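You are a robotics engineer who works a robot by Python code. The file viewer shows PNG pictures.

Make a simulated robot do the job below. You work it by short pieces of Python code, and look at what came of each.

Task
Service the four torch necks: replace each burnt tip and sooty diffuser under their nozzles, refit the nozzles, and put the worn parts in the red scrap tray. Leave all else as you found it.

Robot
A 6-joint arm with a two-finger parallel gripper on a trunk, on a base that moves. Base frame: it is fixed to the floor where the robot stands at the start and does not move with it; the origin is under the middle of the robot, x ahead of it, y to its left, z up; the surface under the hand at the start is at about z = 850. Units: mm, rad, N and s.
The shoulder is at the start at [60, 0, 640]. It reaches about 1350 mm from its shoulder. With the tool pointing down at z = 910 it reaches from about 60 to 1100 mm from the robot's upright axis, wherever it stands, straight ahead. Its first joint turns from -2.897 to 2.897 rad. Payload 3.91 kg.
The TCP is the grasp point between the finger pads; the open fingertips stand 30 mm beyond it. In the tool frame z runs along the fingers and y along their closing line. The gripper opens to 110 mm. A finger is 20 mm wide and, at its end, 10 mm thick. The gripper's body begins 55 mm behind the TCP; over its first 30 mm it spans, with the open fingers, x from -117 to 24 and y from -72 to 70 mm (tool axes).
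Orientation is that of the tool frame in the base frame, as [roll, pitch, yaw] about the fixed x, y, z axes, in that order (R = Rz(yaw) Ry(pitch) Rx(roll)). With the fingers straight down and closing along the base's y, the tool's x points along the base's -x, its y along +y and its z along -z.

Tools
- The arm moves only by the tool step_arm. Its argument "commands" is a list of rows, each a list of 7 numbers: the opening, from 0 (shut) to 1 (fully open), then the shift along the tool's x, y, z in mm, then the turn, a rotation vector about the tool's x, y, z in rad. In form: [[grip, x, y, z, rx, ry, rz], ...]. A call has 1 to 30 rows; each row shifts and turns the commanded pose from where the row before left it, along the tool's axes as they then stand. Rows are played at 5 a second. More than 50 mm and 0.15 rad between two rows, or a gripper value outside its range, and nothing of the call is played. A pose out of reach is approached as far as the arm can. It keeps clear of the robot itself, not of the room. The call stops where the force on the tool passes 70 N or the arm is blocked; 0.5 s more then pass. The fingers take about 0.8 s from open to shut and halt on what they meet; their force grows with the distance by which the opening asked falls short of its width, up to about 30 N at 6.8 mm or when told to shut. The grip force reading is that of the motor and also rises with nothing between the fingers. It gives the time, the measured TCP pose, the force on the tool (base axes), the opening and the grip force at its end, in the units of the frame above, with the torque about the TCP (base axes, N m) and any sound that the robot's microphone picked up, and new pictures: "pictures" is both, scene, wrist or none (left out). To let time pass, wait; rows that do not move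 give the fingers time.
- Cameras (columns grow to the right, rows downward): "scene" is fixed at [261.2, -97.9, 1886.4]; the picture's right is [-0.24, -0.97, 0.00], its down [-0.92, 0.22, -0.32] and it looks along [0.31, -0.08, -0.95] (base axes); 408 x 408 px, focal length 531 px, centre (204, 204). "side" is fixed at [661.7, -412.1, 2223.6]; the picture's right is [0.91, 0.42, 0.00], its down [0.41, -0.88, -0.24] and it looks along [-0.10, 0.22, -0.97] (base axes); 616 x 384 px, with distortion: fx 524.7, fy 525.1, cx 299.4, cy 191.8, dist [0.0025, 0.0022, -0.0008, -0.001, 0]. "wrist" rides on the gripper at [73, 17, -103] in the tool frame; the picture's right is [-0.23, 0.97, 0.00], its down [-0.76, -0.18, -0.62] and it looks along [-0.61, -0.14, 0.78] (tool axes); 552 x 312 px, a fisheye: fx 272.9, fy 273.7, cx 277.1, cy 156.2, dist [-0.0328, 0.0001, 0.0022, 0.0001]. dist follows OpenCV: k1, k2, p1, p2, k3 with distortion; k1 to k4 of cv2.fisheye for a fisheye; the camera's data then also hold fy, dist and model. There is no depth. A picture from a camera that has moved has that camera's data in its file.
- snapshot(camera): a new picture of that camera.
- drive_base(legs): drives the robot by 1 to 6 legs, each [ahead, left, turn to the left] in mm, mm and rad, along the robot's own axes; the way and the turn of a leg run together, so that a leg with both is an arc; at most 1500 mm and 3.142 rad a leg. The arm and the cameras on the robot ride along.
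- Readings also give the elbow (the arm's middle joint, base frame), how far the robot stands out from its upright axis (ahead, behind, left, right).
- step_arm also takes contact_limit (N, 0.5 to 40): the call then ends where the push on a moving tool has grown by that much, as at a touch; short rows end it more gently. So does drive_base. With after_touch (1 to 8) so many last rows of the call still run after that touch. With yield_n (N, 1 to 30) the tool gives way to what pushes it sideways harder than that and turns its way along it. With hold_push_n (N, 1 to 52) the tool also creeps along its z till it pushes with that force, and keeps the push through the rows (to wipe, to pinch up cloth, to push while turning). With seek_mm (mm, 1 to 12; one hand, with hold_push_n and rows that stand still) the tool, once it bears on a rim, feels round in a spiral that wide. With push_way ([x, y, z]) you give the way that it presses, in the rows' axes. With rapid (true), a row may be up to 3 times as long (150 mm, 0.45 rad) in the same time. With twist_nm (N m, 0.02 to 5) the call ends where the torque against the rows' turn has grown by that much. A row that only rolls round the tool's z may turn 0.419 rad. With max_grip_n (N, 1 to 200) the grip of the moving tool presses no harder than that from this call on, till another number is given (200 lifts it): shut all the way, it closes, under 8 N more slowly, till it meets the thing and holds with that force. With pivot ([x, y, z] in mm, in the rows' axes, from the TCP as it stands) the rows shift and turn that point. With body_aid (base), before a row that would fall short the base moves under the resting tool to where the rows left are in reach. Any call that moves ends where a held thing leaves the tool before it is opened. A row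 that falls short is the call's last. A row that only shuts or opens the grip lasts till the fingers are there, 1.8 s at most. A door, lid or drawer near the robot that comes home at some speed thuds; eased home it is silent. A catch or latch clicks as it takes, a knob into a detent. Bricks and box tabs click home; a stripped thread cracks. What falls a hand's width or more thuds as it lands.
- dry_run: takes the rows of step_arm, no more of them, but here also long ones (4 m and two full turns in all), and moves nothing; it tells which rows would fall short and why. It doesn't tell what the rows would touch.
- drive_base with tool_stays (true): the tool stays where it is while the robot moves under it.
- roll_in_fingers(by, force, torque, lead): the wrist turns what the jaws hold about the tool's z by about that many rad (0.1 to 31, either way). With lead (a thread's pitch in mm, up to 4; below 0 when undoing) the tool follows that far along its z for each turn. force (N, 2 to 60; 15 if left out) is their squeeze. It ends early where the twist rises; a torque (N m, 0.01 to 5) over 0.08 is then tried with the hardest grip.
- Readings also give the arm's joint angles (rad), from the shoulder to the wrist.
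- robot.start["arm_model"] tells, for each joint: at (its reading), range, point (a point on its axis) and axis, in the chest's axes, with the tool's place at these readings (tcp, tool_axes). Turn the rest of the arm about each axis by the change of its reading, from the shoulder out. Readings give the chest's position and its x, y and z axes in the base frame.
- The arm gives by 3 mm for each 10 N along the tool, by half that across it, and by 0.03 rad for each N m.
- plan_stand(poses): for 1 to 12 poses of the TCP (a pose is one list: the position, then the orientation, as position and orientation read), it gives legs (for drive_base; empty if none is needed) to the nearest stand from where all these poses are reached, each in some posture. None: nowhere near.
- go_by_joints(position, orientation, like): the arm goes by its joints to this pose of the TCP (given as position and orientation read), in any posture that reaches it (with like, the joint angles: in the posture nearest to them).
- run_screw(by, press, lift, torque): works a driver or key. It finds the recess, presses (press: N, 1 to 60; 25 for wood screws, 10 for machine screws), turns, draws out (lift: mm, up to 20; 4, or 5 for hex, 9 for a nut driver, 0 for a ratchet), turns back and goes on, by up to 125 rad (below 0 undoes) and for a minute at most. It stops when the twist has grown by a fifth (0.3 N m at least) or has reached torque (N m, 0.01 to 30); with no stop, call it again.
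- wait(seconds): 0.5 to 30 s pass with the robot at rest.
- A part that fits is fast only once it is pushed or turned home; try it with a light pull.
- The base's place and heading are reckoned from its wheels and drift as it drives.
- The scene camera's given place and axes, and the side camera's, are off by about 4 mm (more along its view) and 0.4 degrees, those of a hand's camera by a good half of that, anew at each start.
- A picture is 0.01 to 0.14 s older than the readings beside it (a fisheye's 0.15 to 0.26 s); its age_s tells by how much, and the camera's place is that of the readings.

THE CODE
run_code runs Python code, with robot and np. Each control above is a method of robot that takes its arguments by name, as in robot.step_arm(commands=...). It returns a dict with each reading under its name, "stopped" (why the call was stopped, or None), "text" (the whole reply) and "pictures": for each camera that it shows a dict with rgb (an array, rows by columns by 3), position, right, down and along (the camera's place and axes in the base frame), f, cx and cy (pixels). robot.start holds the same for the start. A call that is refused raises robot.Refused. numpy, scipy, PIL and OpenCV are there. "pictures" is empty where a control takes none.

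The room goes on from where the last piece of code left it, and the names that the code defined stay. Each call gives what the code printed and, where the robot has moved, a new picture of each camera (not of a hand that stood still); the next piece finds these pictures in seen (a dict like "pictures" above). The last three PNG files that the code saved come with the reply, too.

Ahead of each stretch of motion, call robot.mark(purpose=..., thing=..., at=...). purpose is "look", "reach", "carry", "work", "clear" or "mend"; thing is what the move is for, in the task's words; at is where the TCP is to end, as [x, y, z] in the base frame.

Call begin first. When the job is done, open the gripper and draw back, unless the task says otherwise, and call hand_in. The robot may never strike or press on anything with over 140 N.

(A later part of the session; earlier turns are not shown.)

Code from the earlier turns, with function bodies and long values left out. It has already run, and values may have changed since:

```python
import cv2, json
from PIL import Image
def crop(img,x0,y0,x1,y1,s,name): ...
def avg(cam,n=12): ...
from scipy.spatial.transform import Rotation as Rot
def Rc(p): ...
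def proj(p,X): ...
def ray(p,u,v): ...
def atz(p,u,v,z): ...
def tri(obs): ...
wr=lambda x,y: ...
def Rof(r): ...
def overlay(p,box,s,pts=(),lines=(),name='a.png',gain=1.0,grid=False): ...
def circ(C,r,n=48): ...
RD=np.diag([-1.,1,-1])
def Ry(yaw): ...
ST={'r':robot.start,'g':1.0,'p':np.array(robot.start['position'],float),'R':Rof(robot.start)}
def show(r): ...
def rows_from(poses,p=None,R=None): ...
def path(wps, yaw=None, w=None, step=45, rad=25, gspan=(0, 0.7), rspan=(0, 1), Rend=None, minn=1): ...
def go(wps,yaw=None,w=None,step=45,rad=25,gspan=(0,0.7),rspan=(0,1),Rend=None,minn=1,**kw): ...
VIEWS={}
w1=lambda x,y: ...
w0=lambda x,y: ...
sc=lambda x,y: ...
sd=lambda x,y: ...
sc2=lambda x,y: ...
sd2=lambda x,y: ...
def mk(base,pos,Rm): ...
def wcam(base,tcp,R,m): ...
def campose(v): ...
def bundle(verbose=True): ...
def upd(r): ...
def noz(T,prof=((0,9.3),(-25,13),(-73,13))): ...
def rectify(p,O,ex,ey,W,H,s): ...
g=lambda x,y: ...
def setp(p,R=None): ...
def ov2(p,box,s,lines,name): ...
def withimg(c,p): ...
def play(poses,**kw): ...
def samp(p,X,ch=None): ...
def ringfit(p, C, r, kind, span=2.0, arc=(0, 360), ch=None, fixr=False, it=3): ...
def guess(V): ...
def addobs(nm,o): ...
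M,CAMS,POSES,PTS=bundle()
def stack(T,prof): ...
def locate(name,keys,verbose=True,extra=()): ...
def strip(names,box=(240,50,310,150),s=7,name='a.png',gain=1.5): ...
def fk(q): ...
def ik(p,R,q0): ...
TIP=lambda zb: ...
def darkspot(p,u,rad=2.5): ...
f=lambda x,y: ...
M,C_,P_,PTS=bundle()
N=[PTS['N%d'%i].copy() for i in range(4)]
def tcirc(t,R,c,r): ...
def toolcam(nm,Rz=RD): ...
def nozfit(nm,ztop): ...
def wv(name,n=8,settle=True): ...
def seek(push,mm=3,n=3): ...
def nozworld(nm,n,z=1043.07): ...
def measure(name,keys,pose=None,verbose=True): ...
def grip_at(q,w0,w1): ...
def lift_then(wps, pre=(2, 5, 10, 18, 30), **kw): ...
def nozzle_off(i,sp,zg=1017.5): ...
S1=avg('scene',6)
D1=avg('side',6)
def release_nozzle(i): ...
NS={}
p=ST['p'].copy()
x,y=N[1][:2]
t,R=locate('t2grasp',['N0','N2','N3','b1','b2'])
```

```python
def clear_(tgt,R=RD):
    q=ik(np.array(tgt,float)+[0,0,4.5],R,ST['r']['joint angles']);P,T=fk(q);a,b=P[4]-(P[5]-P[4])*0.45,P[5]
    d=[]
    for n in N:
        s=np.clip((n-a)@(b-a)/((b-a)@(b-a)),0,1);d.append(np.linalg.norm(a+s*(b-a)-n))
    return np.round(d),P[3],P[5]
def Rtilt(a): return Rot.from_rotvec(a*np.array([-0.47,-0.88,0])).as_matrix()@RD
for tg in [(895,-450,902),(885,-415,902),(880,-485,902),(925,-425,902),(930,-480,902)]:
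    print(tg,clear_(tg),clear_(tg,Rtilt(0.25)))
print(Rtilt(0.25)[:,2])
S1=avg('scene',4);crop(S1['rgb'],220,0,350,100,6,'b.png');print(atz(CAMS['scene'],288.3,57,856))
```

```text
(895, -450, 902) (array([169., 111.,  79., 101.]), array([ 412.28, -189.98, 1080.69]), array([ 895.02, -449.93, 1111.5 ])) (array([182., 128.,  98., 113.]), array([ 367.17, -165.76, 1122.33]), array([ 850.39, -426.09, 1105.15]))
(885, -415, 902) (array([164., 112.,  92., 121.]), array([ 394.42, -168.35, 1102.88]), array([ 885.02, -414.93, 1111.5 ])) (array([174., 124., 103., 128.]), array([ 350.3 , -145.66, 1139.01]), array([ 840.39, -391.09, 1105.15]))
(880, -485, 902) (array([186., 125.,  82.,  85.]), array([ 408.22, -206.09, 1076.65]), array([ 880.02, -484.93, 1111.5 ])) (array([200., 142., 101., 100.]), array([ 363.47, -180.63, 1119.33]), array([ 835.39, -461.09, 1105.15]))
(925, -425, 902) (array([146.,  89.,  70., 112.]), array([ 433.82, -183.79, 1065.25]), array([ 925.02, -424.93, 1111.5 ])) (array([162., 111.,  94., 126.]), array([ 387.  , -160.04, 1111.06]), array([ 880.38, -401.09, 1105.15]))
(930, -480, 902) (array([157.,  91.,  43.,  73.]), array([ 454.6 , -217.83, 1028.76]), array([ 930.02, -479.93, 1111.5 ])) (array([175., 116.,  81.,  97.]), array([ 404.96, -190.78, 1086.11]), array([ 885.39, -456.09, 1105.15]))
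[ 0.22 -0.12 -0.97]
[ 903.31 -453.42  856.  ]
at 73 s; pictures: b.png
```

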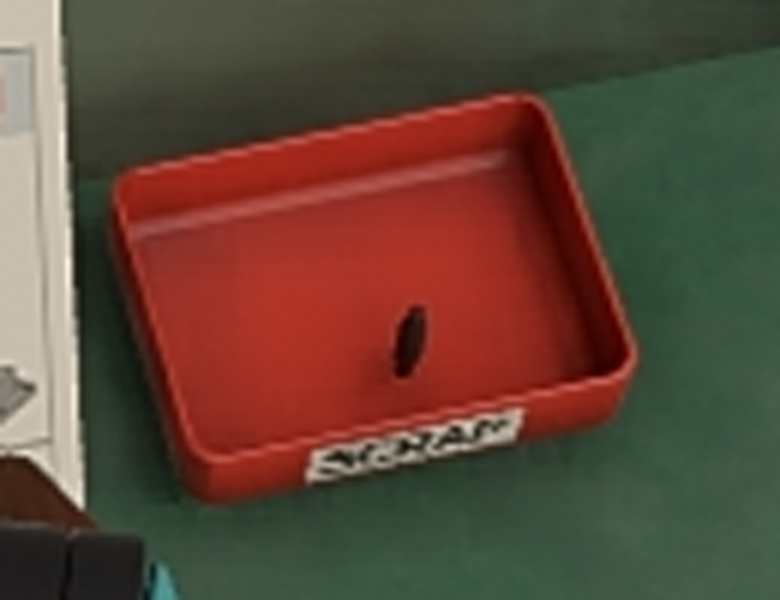

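```python
def to_tray(i,drop,thing,zlift=1115,wopen=24,pre=(2,6,12,22)):
    p=ST['p'].copy()
    robot.mark(purpose='carry',thing=thing,at=list(drop))
    mid=[760,min(-390,p[1]-40),1105]
    r=lift_then([[p[0],p[1],zlift],mid,[drop[0],drop[1],1040],list(drop)],pre=pre,rad=[20,80,60])
    if r['stopped']: return r
    V=wv('tray_'+thing,4,settle=False)
    if r['gripper_width']<5: print('EMPTY');return r
    return play([(ST['p'].copy(),RD,wopen/110)])
setp(POSES['t2grasp'][0],RD);x,y=N[1][:2]
r=grip_at([x+0.3,y-0.1,1048.5],20,16)
r=to_tray(1,[884,-425,903],'burnt tip of neck 2')
robot.mark(purpose='reach',thing='sooty diffuser of neck 2',at=[x,y,1023])
r=go([[884,-425,1040],[760,-385,1105],[x,y,1105],[x,y,1024]],rad=[60,80,28],w=34)
V=wv('d2grasp');t,R=locate('d2grasp',['N0','N2','N3','b1','b2'])
overlay(CAMS['d2grasp'],(225,55,325,160),9,lines=stack(N[1],[(1014,4),(1008,9.3),(987,9.3)]),pts=[t+R@[0,0,z] for z in(30,20,10,0)],name='a.png',gain=1.5)
S1=avg('scene',4);crop(S1['rgb'],220,0,350,100,6,'b.png')
```

```text
t 74.3 pos [582.2, -193.7, 1047.0] yaw 0.002 zax [0.001, 0.0026] F [1.5, -0.7, 1.0] T [-0.05, -0.06, 0.01] w 9.5 gf 29.8 j7 -0.36 stop None
   > mean force: [0.1, 0.24, 0.16]
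   > joints allow a turn about the tool's z of: [3.316, -2.618]
   cmd [ 582.7  -194.11 1048.5 ] meas-cmd [-0.5   0.41 -1.5 ]
t 78.7 pos [884.5, -424.3, 903.0] yaw 0.002 zax [0.001, 0.0026] F [0.6, -0.1, 0.0] T [0.0, 0.02, -0.03] w 9.5 gf 30.4 j7 -0.478 stop None
   > joints allow a turn about the tool's z of: [3.491, -2.443]
   cmd [ 884. -425.  903.] meas-cmd [0.5 0.7 0. ]
t 79.2 pos [884.3, -423.8, 903.0] yaw 0.003 zax [-0.0, 0.0004] F [-0.4, -0.5, -0.2] T [0.03, -0.03, 0.01] w 24.4 gf 0.0 j7 -0.478 stop None
   > mean force: [-0.12, 0.08, -0.28]
   > joints allow a turn about the tool's z of: [3.491, -2.443]
   cmd [ 884. -425.  903.] meas-cmd [0.3 1.2 0. ]
t 82.7 pos [581.4, -193.5, 1022.0] yaw 0.005 zax [0.0, -0.0016] F [0.0, -0.2, -0.4] T [0.01, 0.01, -0.02] w 33.3 gf 0.0 j7 -0.36 stop None
   > joints allow a turn about the tool's z of: [3.316, -2.618]
   cmd [ 582.4  -194.01 1024.  ] meas-cmd [-1.    0.51 -2.  ]
   settled [581.4, -193.5, 1022.2] ['mean force: [-0.18, 0.06, -0.03]']
   LOC d2grasp tcp [ 581.96 -193.55 1022.61] tips [ 581.98 -193.54  992.61] tilt [0.78 0.24] read [ 581.4 -193.5 1022.2] cost 1.3 ['N0', 'N2', 'N3', 'b1', 'b2']
at 83 s; pictures: scene, wrist, side, a.png, b.png
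```

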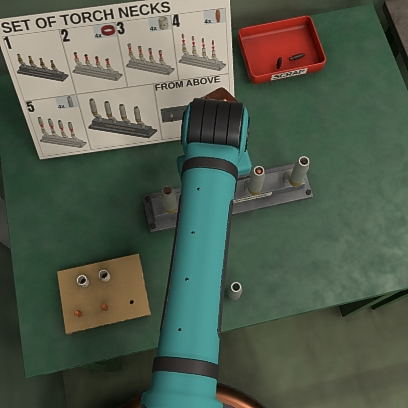

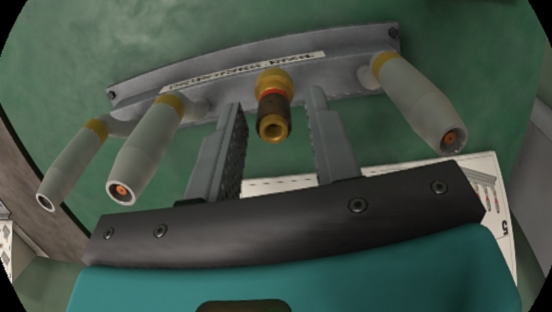

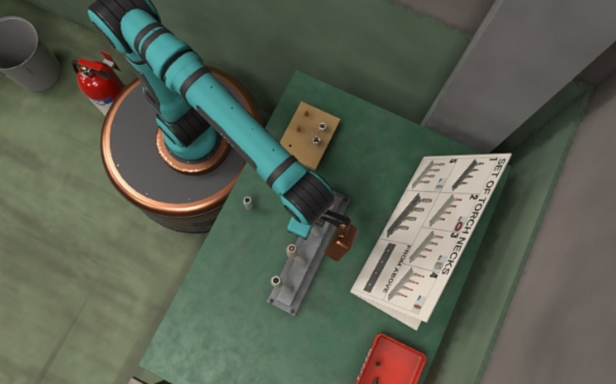

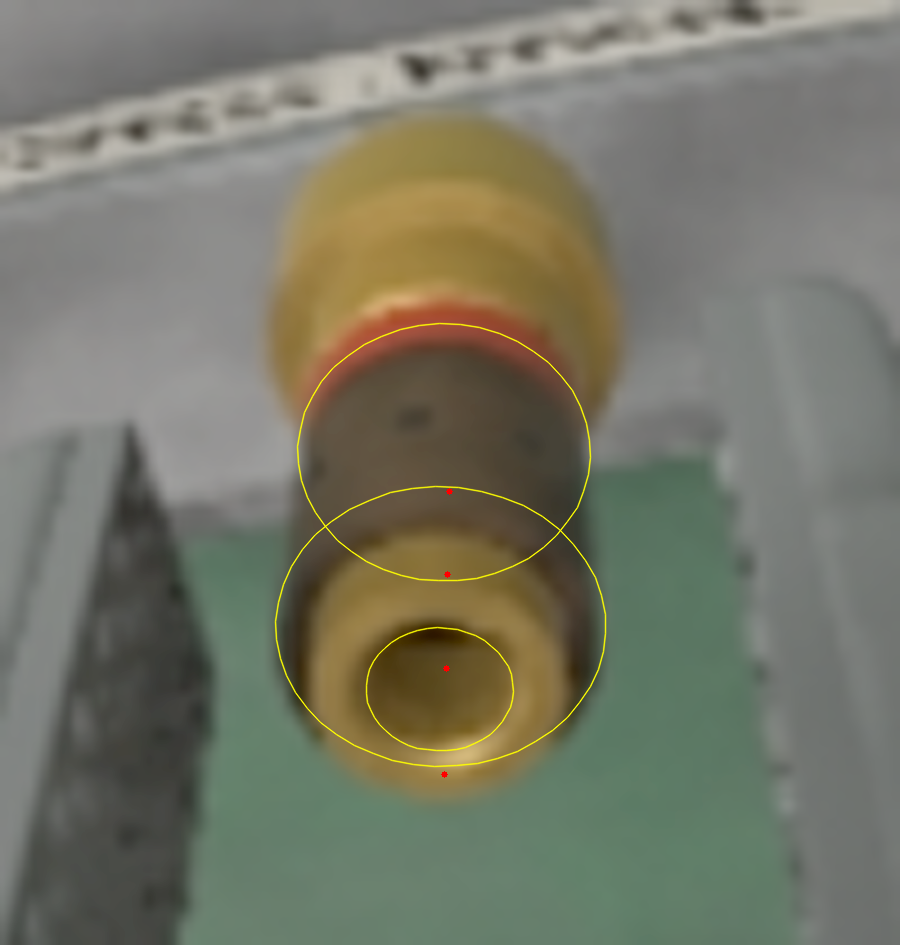

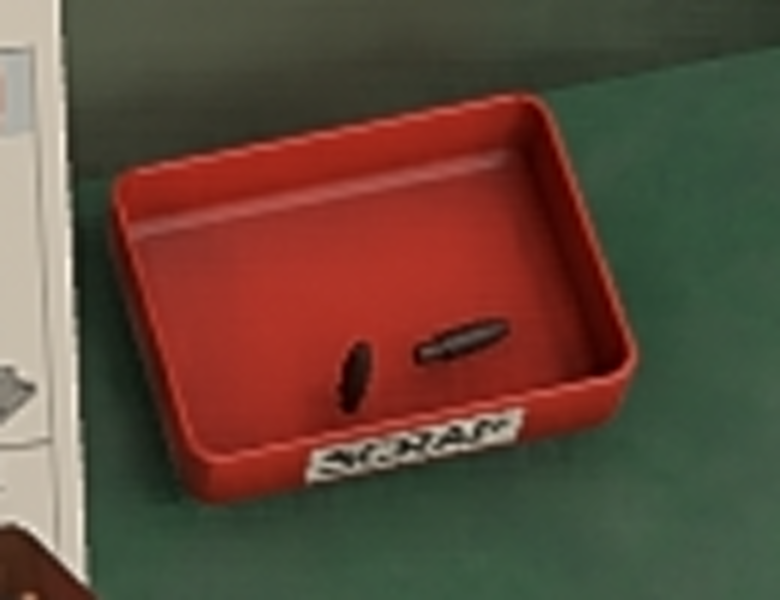

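```python
setp(POSES['d2grasp'][0],RD);x,y=N[1][:2]
q=np.array([x+0.1,y,1023.0])
r=play([(q,RD,30/110),(q,RD,24/110),(q,RD,0.0)],max_grip_n=16)
V=wv('d2held',6);locate('d2held',['N0','N2','N3','b1','b2'])
robot.mark(purpose='carry',thing='sooty diffuser of neck 2',at=[880,-478,892])
r=play([(q+[0,0,d],RD,0.0) for d in [2,5,10,16,22,28,33,37]],contact_limit=14)
V=wv('d2up',8);t,R=locate('d2up',['N0','N2','N3','b1','b2'])
strip(['d2held','d2up'],box=(230,40,320,150),s=8)
```

```text
t 84.8 pos [581.5, -195.3, 1023.8] yaw 0.002 zax [0.004, -0.0006] F [0.1, -0.3, -0.6] T [0.05, 0.04, 0.0] w 17.4 gf 15.0 j7 -0.361 stop None
   > mean force: [-0.87, -0.3, 0.1]
   > joints allow a turn about the tool's z of: [3.316, -2.618]
   cmd [ 582.5  -194.01 1023.  ] meas-cmd [-1.   -1.29  0.8 ]
   settled [581.5, -195.4, 1023.7] ['mean force: [0.13, 0.45, -0.17]']
   LOC d2held tcp [ 582.1  -194.09 1023.48] tips [ 582.26 -194.09  993.48] tilt [ 5.3  -0.15] read [ 581.5 -195.4 1023.7] cost 3.3 ['N0', 'N2', 'N3', 'b1', 'b2']
t 87.7 pos [581.0, -193.8, 1060.4] yaw 0.002 zax [0.004, -0.0006] F [0.0, -0.1, 0.1] T [0.0, 0.01, 0.0] w 17.4 gf 14.8 j7 -0.361 stop None
   > joints allow a turn about the tool's z of: [3.316, -2.618]
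   cmd [ 582.5  -194.01 1060.  ] meas-cmd [-1.5   0.21  0.4 ]
   settled [581.3, -194.2, 1060.5] ['mean force: [-0.26, -0.41, 0.18]']
   LOC d2up tcp [ 580.93 -193.97 1060.14] tips [ 581.09 -193.94 1030.14] tilt [5.41 0.8 ] read [ 581.3 -194.2 1060.5] cost 3.0 ['N0', 'N2', 'N3', 'b1', 'b2']
at 88 s; pictures: scene, wrist, side, a.png
```

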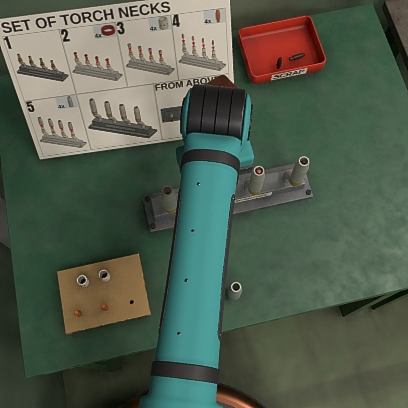

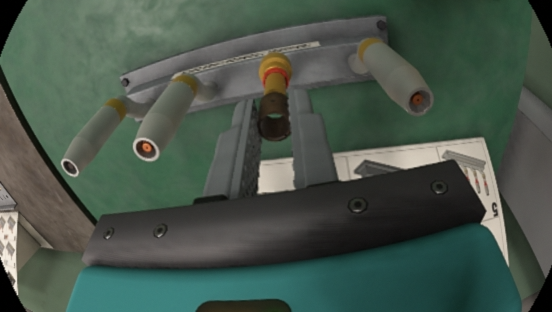

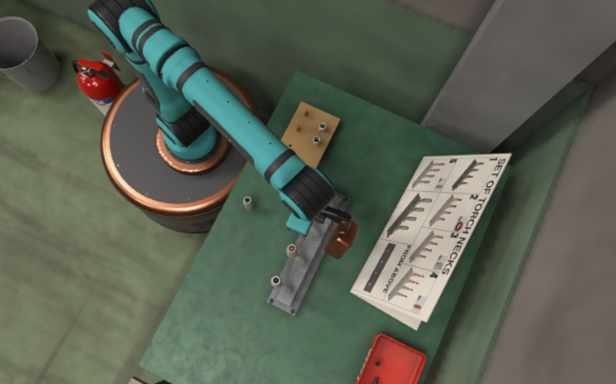

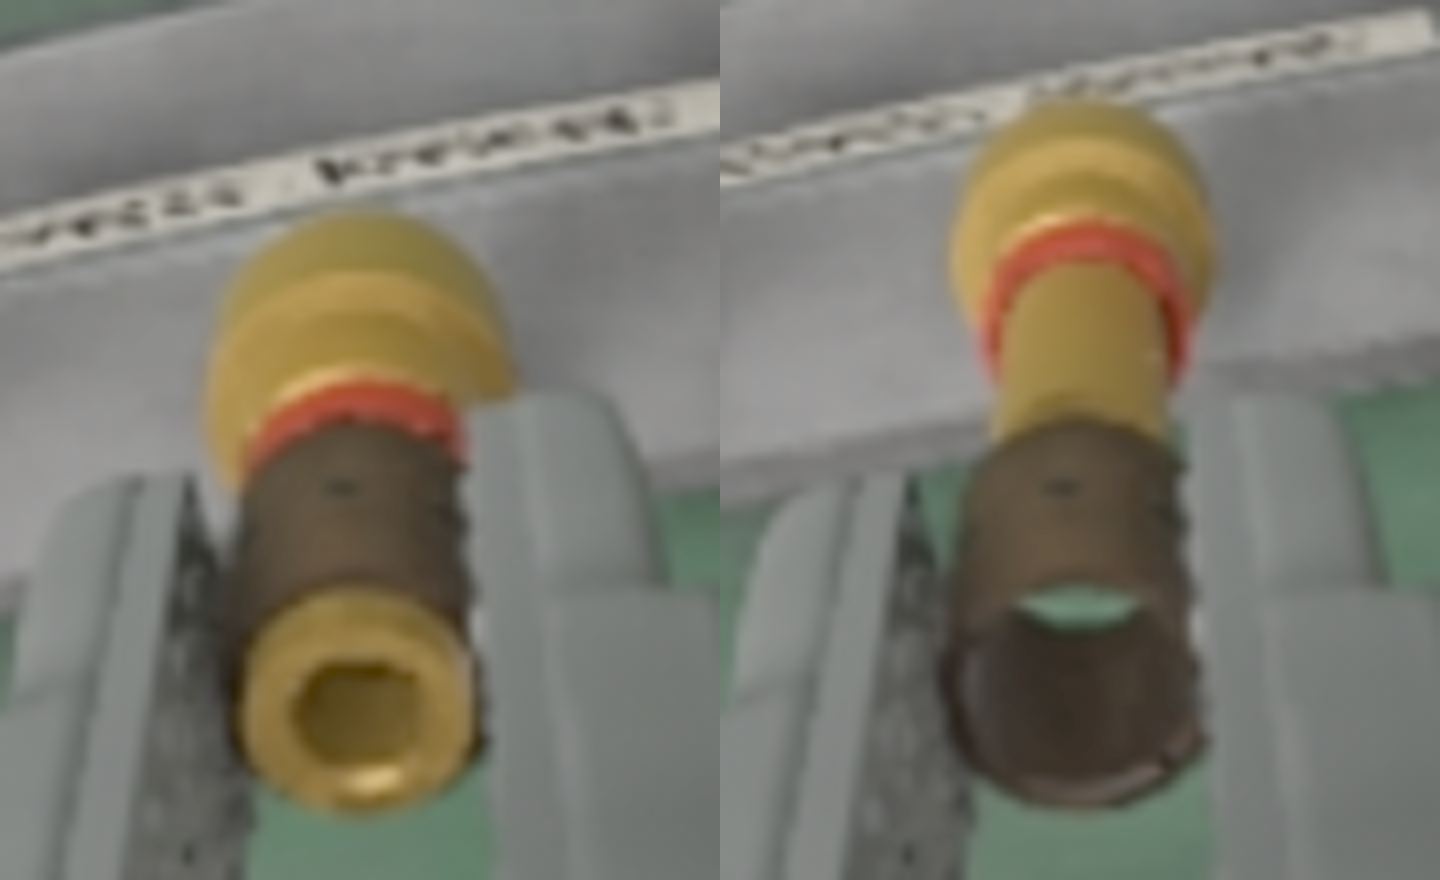

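```python
r=to_tray(1,[880,-478,891],'sooty diffuser of neck 2',wopen=29,pre=(8,))
D=PTS['D1']
robot.mark(purpose='reach',thing='new diffuser',at=[D[0],D[1],905])
r=go([[880,-478,1040],[760,-390,1105],[570,-100,1105],[D[0],D[1],1060],[D[0],D[1],906]],rad=[60,80,60,60],w=30)
V=wv('D1grasp')
def boardloc(nm,tips,diffs):
    V=VIEWS[nm];c=wcam(V,*guess(V),M);ex=[]
    for k in tips:
        u=proj(c,PTS[k])[0]
        if 8<u[1]<300 and u[0]<544:
            v=darkspot(V,u,3.5);ex.append((PTS[k],v,0.3));print(k,u,v)
    return locate(nm,diffs,extra=ex)
t,R=boardloc('D1grasp',['T0','T1'],['D0','D1'])
measure('D1grasp',['D0','D1'],(t,R))
overlay(CAMS['D1grasp'],(200,0,420,160),6,lines=[circ(PTS[k],r_) for k in['D0','D1'] for r_ in(7.3,9)]+[circ(D-[0,0,21.3],9)],pts=[PTS['T0'],PTS['T1']]+[t+R@[0,0,z] for z in(30,20,10,0)],name='a.png',gain=1.2)
S1=avg('scene',4);crop(S1['rgb'],220,0,350,100,6,'b.png')
```

```text
t 91.9 pos [878.7, -475.8, 891.7] yaw 0.002 zax [0.004, -0.0006] F [0.0, -0.6, -0.1] T [-0.02, 0.03, 0.0] w 17.4 gf 14.2 j7 -0.532 stop None
   > joints allow a turn about the tool's z of: [3.491, -2.443]
   cmd [ 880. -478.  891.] meas-cmd [-1.3  2.2  0.7]
t 92.5 pos [879.1, -475.5, 891.9] yaw 0.002 zax [0.004, 0.0016] F [-0.7, -0.3, 0.3] T [0.01, -0.01, -0.02] w 29.4 gf 0.0 j7 -0.531 stop None
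   > mean force: [-0.39, -0.08, 0.1]
   > joints allow a turn about the tool's z of: [3.491, -2.443]
   cmd [ 880. -478.  891.] meas-cmd [-0.9  2.5  0.9]
t 98.4 pos [506.3, 36.7, 904.8] yaw 0.002 zax [0.004, -0.0006] F [-0.2, -0.3, 0.0] T [0.0, -0.02, 0.0] w 29.4 gf 0.0 j7 0.079 stop None
   > joints allow a turn about the tool's z of: [2.793, -2.967]
   cmd [506.6   37.32 906.  ] meas-cmd [-0.3  -0.62 -1.2 ]
   settled [506.1, 36.2, 906.0] ['mean force: [0.12, -0.26, -0.36]']
   LOC D1grasp tcp [507.89  36.82 905.16] tips [508.02  36.82 875.16] tilt [ 4.37 -0.2 ] read [506.1  36.2 906. ] cost 2.5 ['D0', 'D1']
D1grasp D0 [0.11 0.07] r 8.45 e 0.11 True
D1grasp D1 [-0.11 -0.05] r 8.20 e 0.24 True
at 99 s; pictures: scene, wrist, side, a.png, b.png
```

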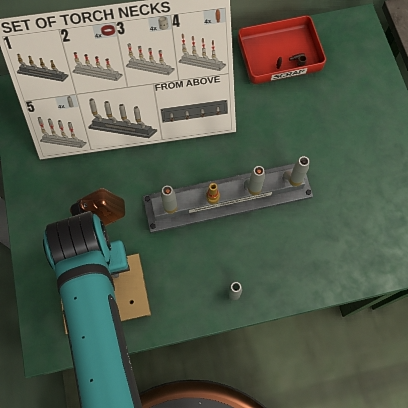

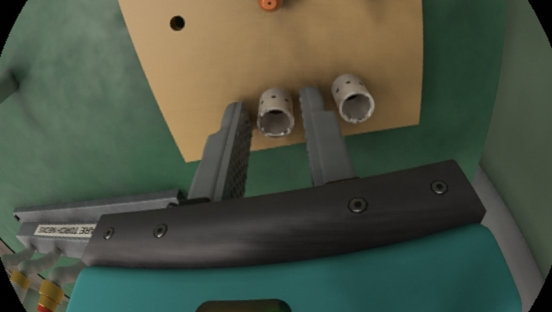

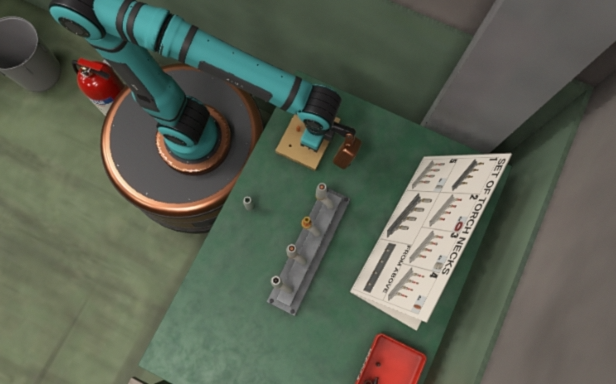

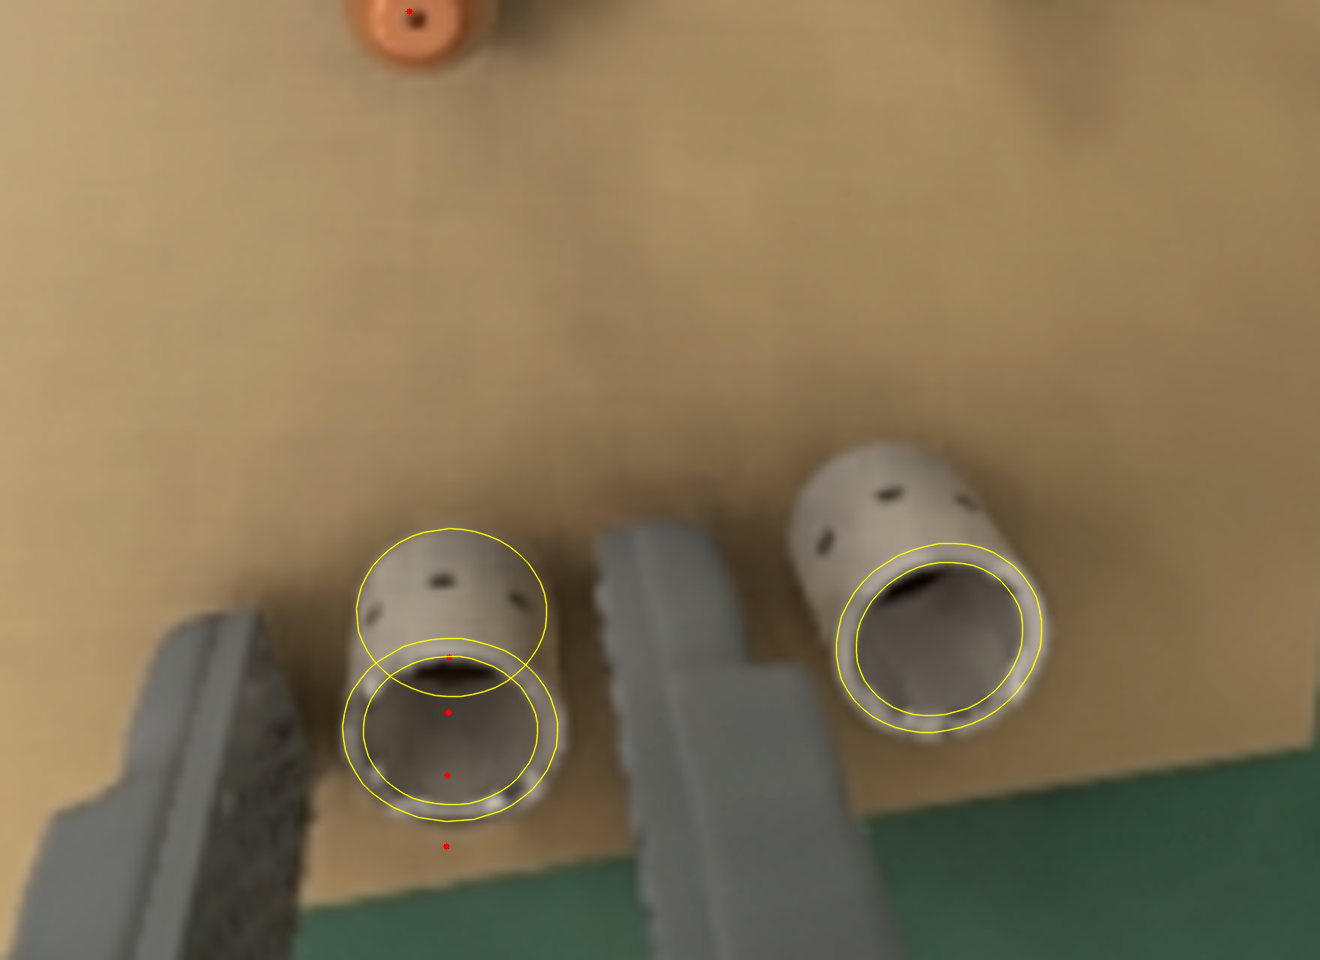

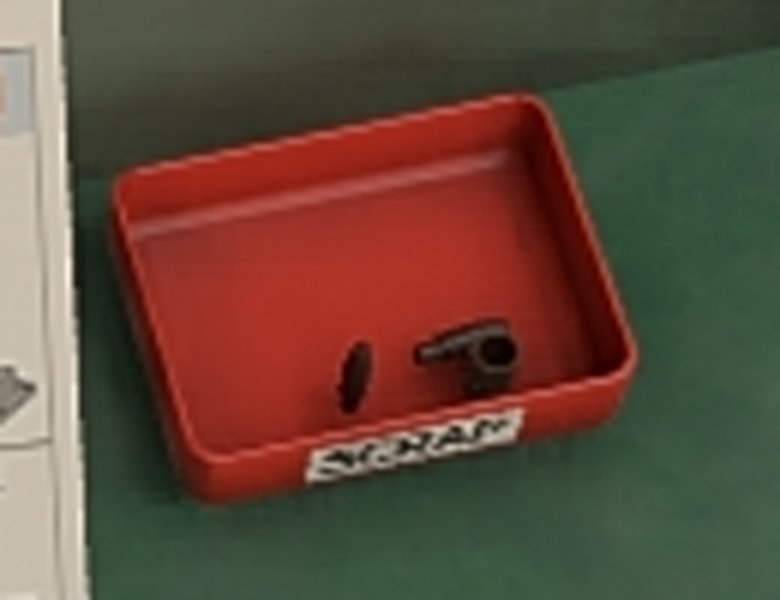

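```python
setp(POSES['D1grasp'][0],RD)
q=np.array([D[0],D[1],905.0])
r=play([(q,RD,27/110),(q,RD,23/110),(q,RD,0.0)],max_grip_n=16)
V=wv('D1held',6);t,R=locate('D1held',['D0'],extra=[])
x,y=N[1][:2]
robot.mark(purpose='carry',thing='new diffuser',at=[x,y,1023])
r=lift_then([[q[0],q[1],1090],[x,y,1110],[x,y,1057]],pre=(2,6,12,22),rad=[50,25])
V=wv('D1over',10);t,R=locate('D1over',['N0','N2','N3','b1','b2'])
def diffit(nm,ztop):
    c=toolcam(nm)
    a=ringfit(c,[0,0,ztop],7.3,+1,span=2.0,it=4)
    b=ringfit(c,[a[0][0],a[0][1],ztop-21.3],9.2,-1,span=1.5,arc=(115,245),fixr=True,it=4,ch=[0,0,1])
    print('   DIF',nm,'top',a[0],'r %.2f e %.2f'%a[1:],'bottom',b[0],'e %.2f'%b[2]);return a[0],b[0]
zt=890.8-POSES['D1held'][0][2]
diffit('D1held',zt);a,b=diffit('D1over',zt)
overlay(toolcam('D1over'),(230,40,320,150),9,lines=[circ(a,7.3),circ(b,9.2)],name='b.png',gain=1.2)
strip(['d2up','D1over'],box=(230,40,320,150),s=8)
```

```text
t 100.2 pos [505.3, 37.0, 905.5] yaw 0.003 zax [0.002, -0.0004] F [-0.6, -0.1, -0.4] T [-0.01, -0.03, -0.02] w 17.7 gf 14.6 j7 0.08 stop None
   > mean force: [0.02, -0.19, 0.31]
   > joints allow a turn about the tool's z of: [2.793, -2.967]
   cmd [506.6   37.32 905.  ] meas-cmd [-1.3  -0.32  0.5 ]
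   settled [505.9, 36.6, 905.6] ['mean force: [0.07, 0.24, 0.15]']
   LOC D1held tcp [506.08  37.04 905.66] tips [506.13  37.03 875.66] tilt [ 1.88 -0.33] read [505.9  36.6 905.6] cost 0.1 ['D0']
t 105.0 pos [580.3, -194.0, 1057.5] yaw 0.003 zax [0.002, 0.0016] F [-0.6, -0.4, -0.5] T [0.03, 0.02, 0.01] w 17.3 gf 14.7 j7 -0.361 stop None
   > joints allow a turn about the tool's z of: [3.316, -2.618]
   cmd [ 582.4  -194.01 1057.  ] meas-cmd [-2.1   0.01  0.5 ]
   settled [579.4, -194.7, 1059.0] ['mean force: [0.06, 0.14, -0.23]']
   LOC D1over tcp [ 580.09 -193.69 1058.64] tips [ 580.12 -193.67 1028.64] tilt [1.01 0.8 ] read [ 579.4 -194.7 1059. ] cost 1.8 ['N0', 'N2', 'N3', 'b1', 'b2']
   DIF D1held top [  1.26  -0.41 -14.86] r 7.34 e 0.32 bottom [  1.16  -0.19 -36.16] e 0.10
   DIF D1over top [  1.18  -0.09 -14.86] r 7.28 e 0.20 bottom [  1.16  -0.15 -36.16] e 0.09
at 106 s; pictures: scene, wrist, side, b.png, a.png
```

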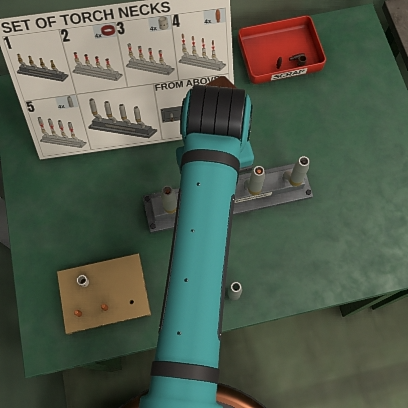

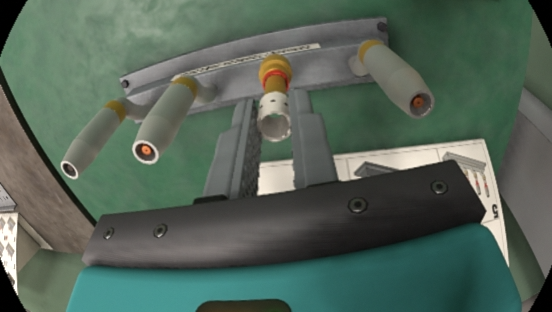

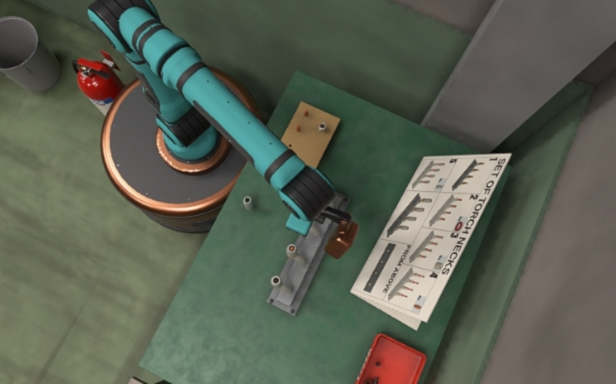

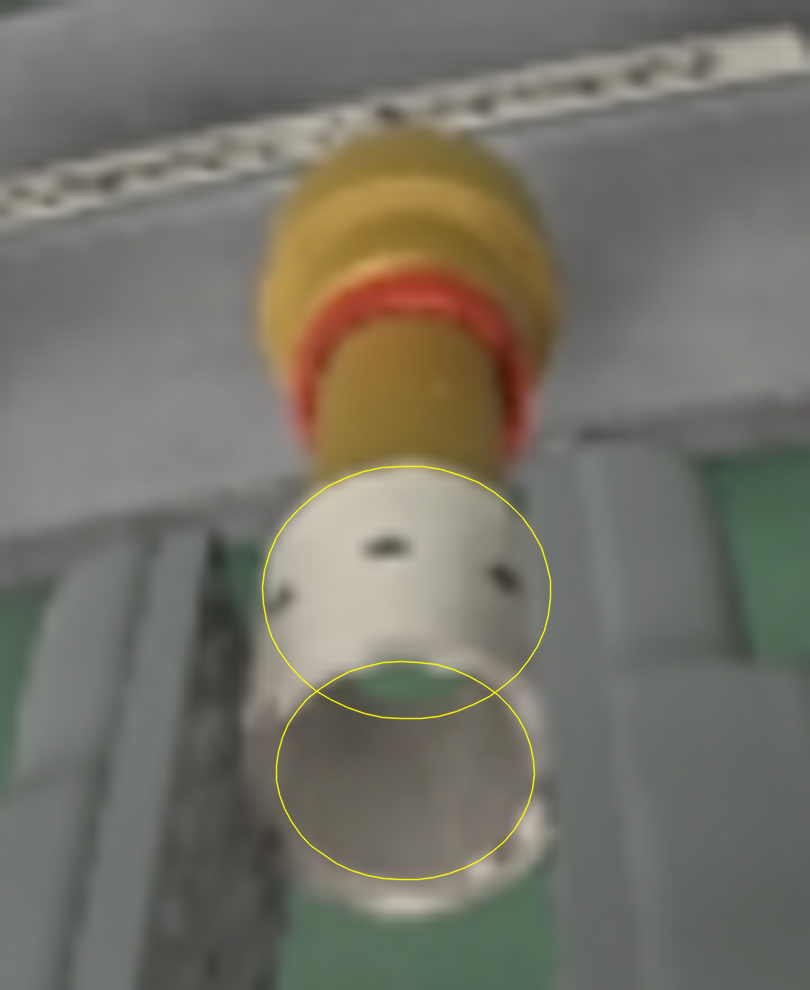

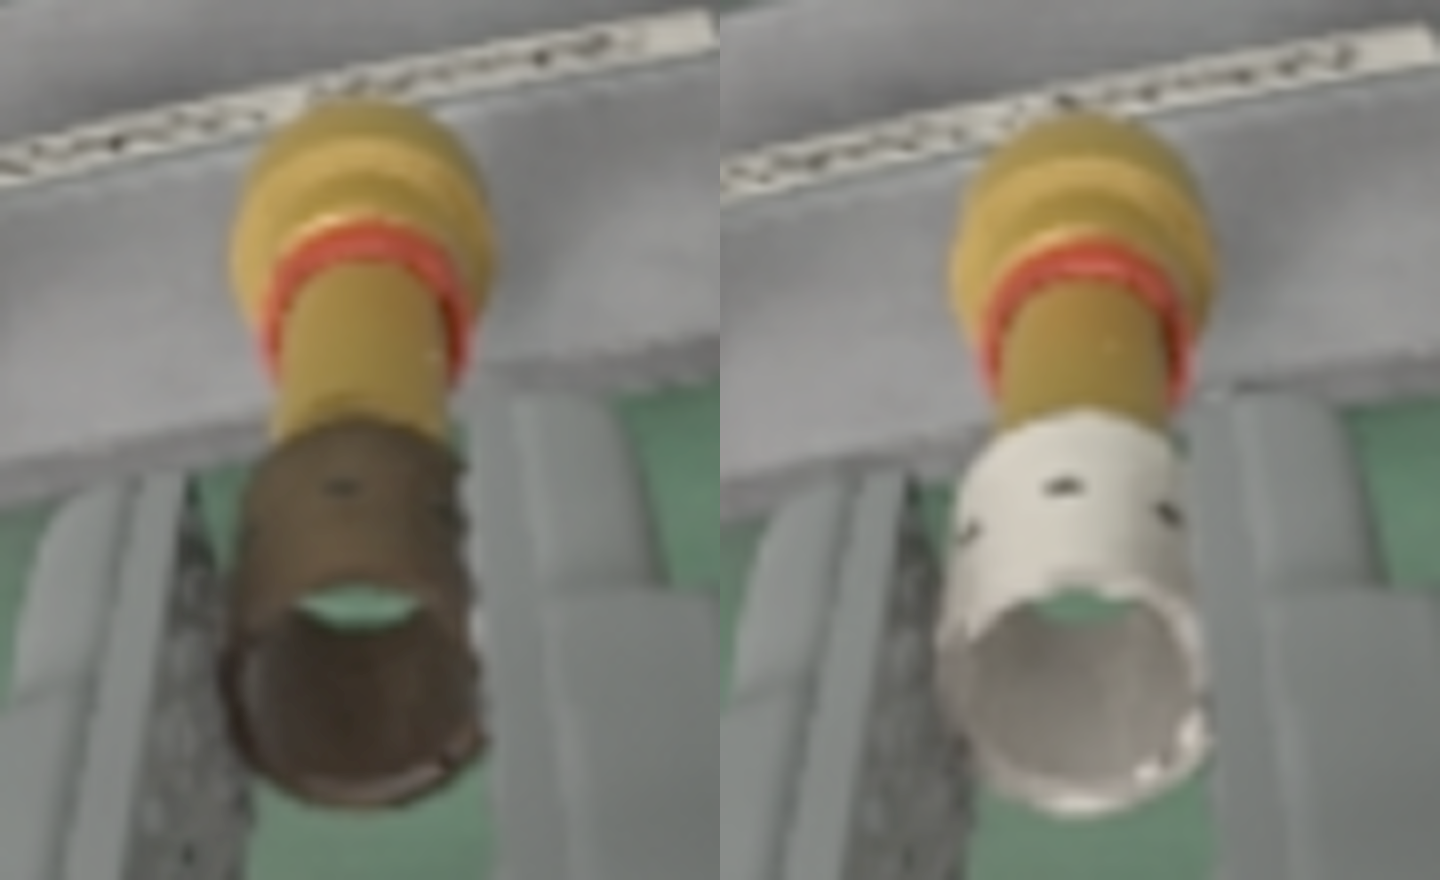

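```python
setp(POSES['D1over'][0],RD)
x,y=581.8,-193.95
r=play([(np.array([x,y,z]),RD,0) for z in [1057,1054,1051.5,1049.5,1047,1043,1038,1033,1029,1026,1024,1022.5,1021,1020]],contact_limit=4)
V=wv('D1in');t,R=locate('D1in',['N0','N2','N3','b1','b2'])
strip(['d2held','D1in'],box=(230,40,320,150),s=8)
```

```text
t 108.0 pos [580.4, -194.9, 1032.8] yaw 0.003 zax [0.002, 0.0016] F [0.7, -0.1, -0.3] T [0.02, -0.01, -0.03] w 17.3 gf 14.4 j7 -0.361 stop stopped in row 10: the force on the tool changed by as much as was asked; the commanded pose now lies on the row's line, as far along as the tool got
   > joints allow a turn about the tool's z of: [3.316, -2.618]
   > stopped in row 10: the force on the tool changed by as much as was asked; the commanded pose now lies on the row's line, as far along as the tool got
   cmd [ 581.8  -193.95 1032.8 ] meas-cmd [-1.4  -0.95  0.  ]
   settled [580.4, -194.9, 1032.9] ['mean force: [0.54, 0.43, 0.02]']
   LOC D1in tcp [ 581.47 -194.4  1033.51] tips [ 581.53 -194.36 1003.51] tilt [2.14 1.2 ] read [ 580.4 -194.9 1032.9] cost 2.6 ['N0', 'N2', 'N3', 'b1', 'b2']
at 108 s; pictures: scene, wrist, side, a.png
```

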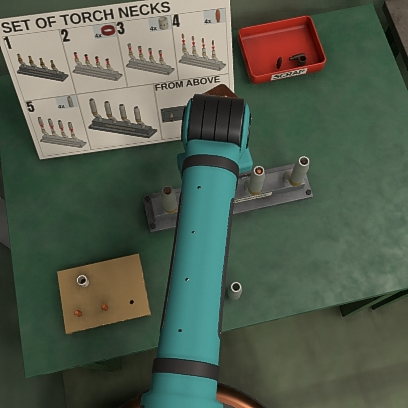

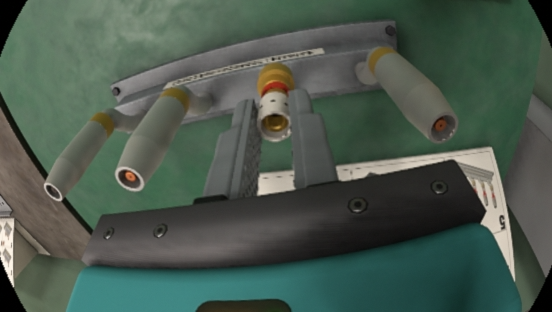

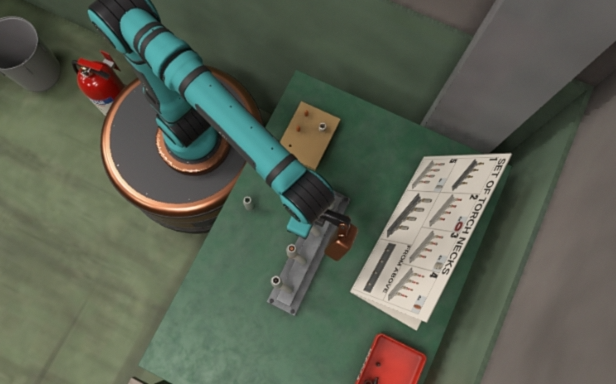

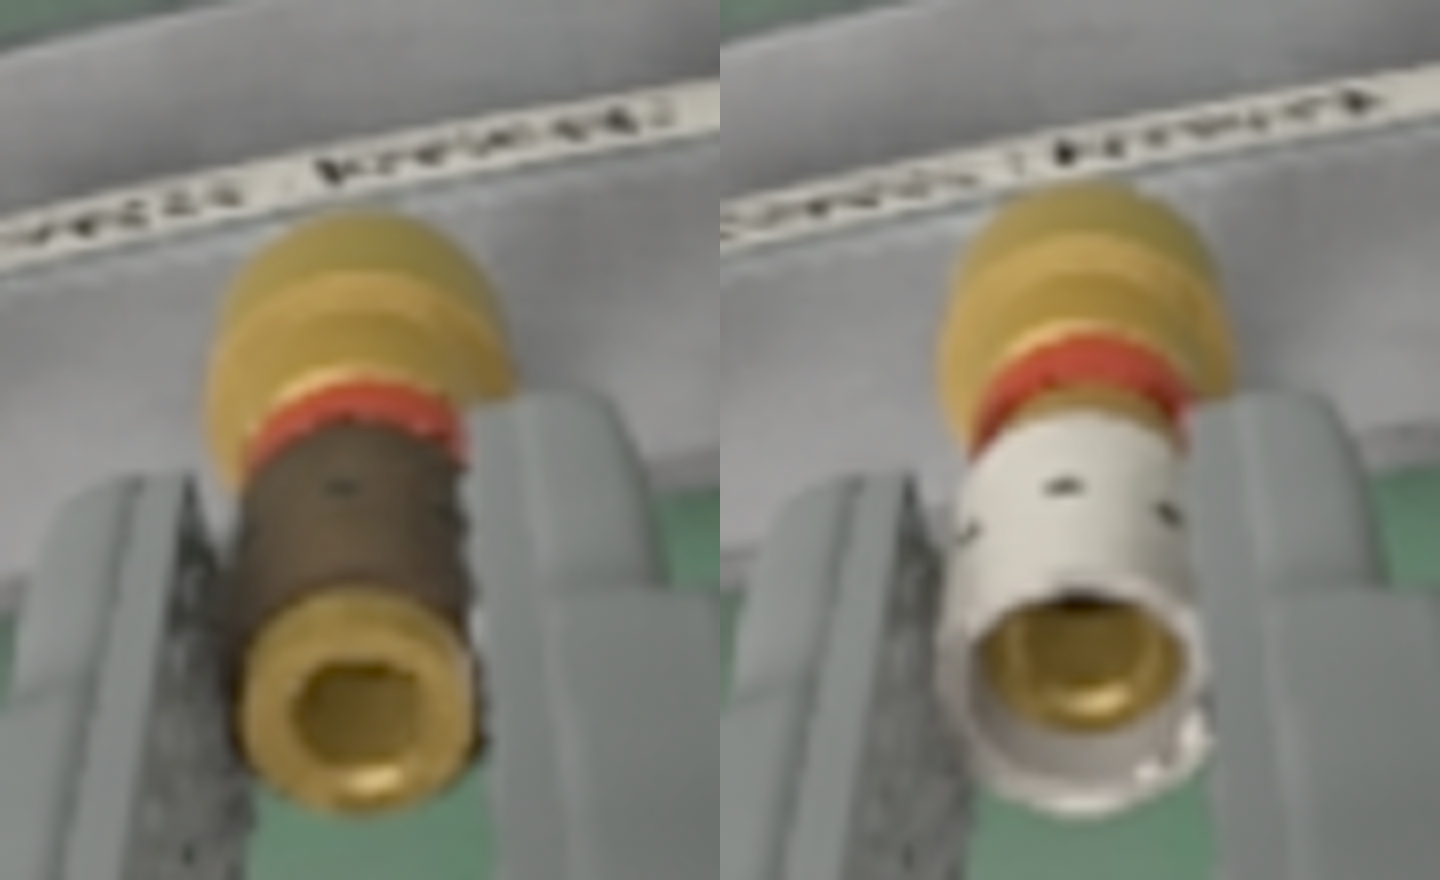

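```python
setp(POSES['D1in'][0],RD)
x,y=581.85,-194.05
r=play([(np.array([x,y,z]),RD,0) for z in [1032,1030,1028,1026,1024.5,1023,1022,1021,1020]],contact_limit=6)
V=wv('D1in2');t,R=locate('D1in2',['N0','N2','N3','b1','b2'])
strip(['d2held','D1in2'],box=(230,40,320,150),s=8)
```

```text
t 110.9 pos [582.2, -193.8, 1022.5] yaw 0.001 zax [0.0, -0.0004] F [-1.4, -2.2, 1.4] T [-0.04, 0.08, -0.01] w 17.3 gf 14.9 j7 -0.358 stop stopped in row 9: the force on the tool changed by as much as was asked; the commanded pose now lies on the row's line, as far along as the tool got
   > joints allow a turn about the tool's z of: [3.316, -2.618]
   > stopped in row 9: the force on the tool changed by as much as was asked; the commanded pose now lies on the row's line, as far along as the tool got
   cmd [ 581.85 -194.05 1022.5 ] meas-cmd [0.35 0.25 0.  ]
   settled [582.2, -193.8, 1022.5] ['mean force: [-1.88, -2.03, 1.55]']
   LOC D1in2 tcp [ 582.04 -193.77 1023.37] tips [ 582.05 -193.81  993.37] tilt [ 0.26 -1.35] read [ 582.2 -193.8 1022.5] cost 2.2 ['N0', 'N2', 'N3', 'b1', 'b2']
at 111 s; pictures: scene, wrist, side, a.png
```

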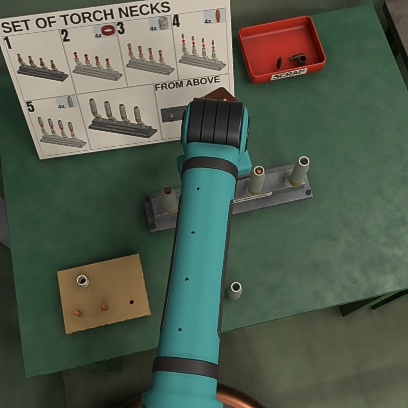

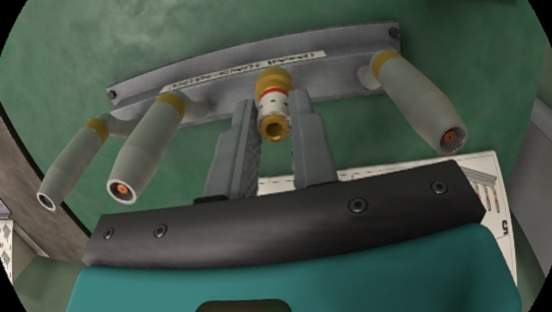

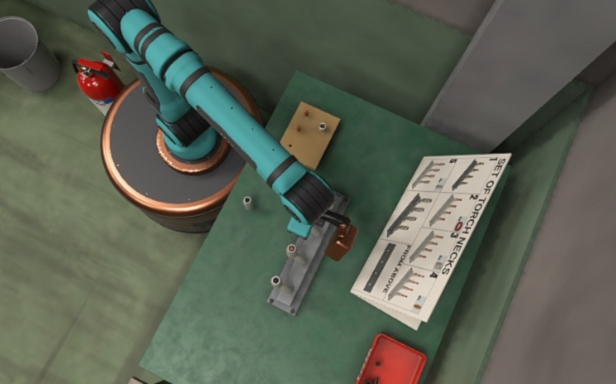

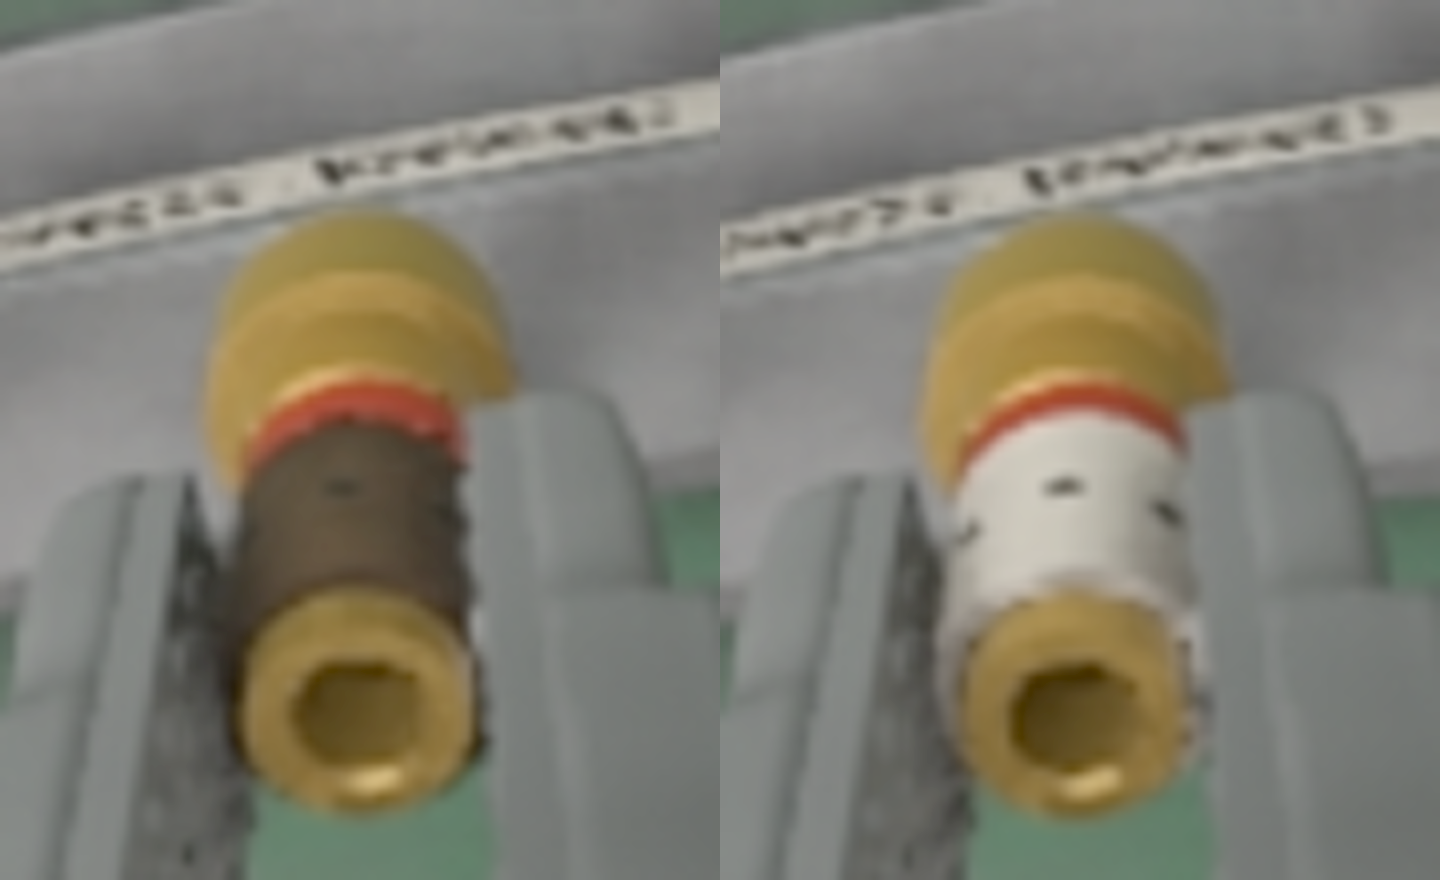

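```python
setp(POSES['D1in2'][0],RD);p=ST['p'].copy()
robot.mark(purpose='clear',thing='new diffuser',at=[p[0],p[1],1075])
r=play([(p,RD,28/110)],max_grip_n=200)
T=PTS['T1']
robot.mark(purpose='reach',thing='new tip',at=[T[0],T[1],903])
r=go([[p[0],p[1],1105],[T[0],T[1],1085],[T[0],T[1],904]],rad=[25,70],w=22,gspan=(0.3,0.7))
V=wv('T1grasp')
t,R=boardloc('T1grasp',['T0','T1'],[])
overlay(CAMS['T1grasp'],(225,65,405,160),7,lines=stack(T,TIP(T[2]-26.5))+stack(PTS['T0'],TIP(T[2]-26.5)),pts=[t+R@[0,0,z] for z in(30,20,10,0)],name='a.png',gain=1.3)
```

```text
t 112.0 pos [581.0, -193.3, 1023.0] yaw 0.003 zax [0.0, -0.0004] F [0.8, 0.1, 0.8] T [-0.04, -0.04, 0.02] w 28.5 gf 0.2 j7 -0.358 stop None
   > mean force: [-0.85, -0.87, 0.45]
   > joints allow a turn about the tool's z of: [3.316, -2.618]
   cmd [ 582.04 -193.77 1023.37] meas-cmd [-1.04  0.47 -0.37]
t 115.6 pos [447.5, 50.0, 902.7] yaw 0.001 zax [0.002, -0.0016] F [0.9, 0.3, -0.3] T [-0.01, 0.0, -0.03] w 22.6 gf 0.1 j7 0.126 stop None
   > joints allow a turn about the tool's z of: [2.793, -3.142]
   cmd [447.53  48.29 904.  ] meas-cmd [-0.03  1.71 -1.3 ]
   settled [447.6, 47.9, 902.4] ['mean force: [-0.03, -0.13, 0.06]']
T0 [377.62 117.26] [375.35 117.95]
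T1 [275.56 133.66] [273.75 134.15]
   LOC T1grasp tcp [446.99  48.83 902.58] tips [447.06  48.78 872.58] tilt [ 2.27 -1.91] read [447.6  47.9 902.4] cost 1.0 []
at 116 s; pictures: scene, wrist, side, a.png
```

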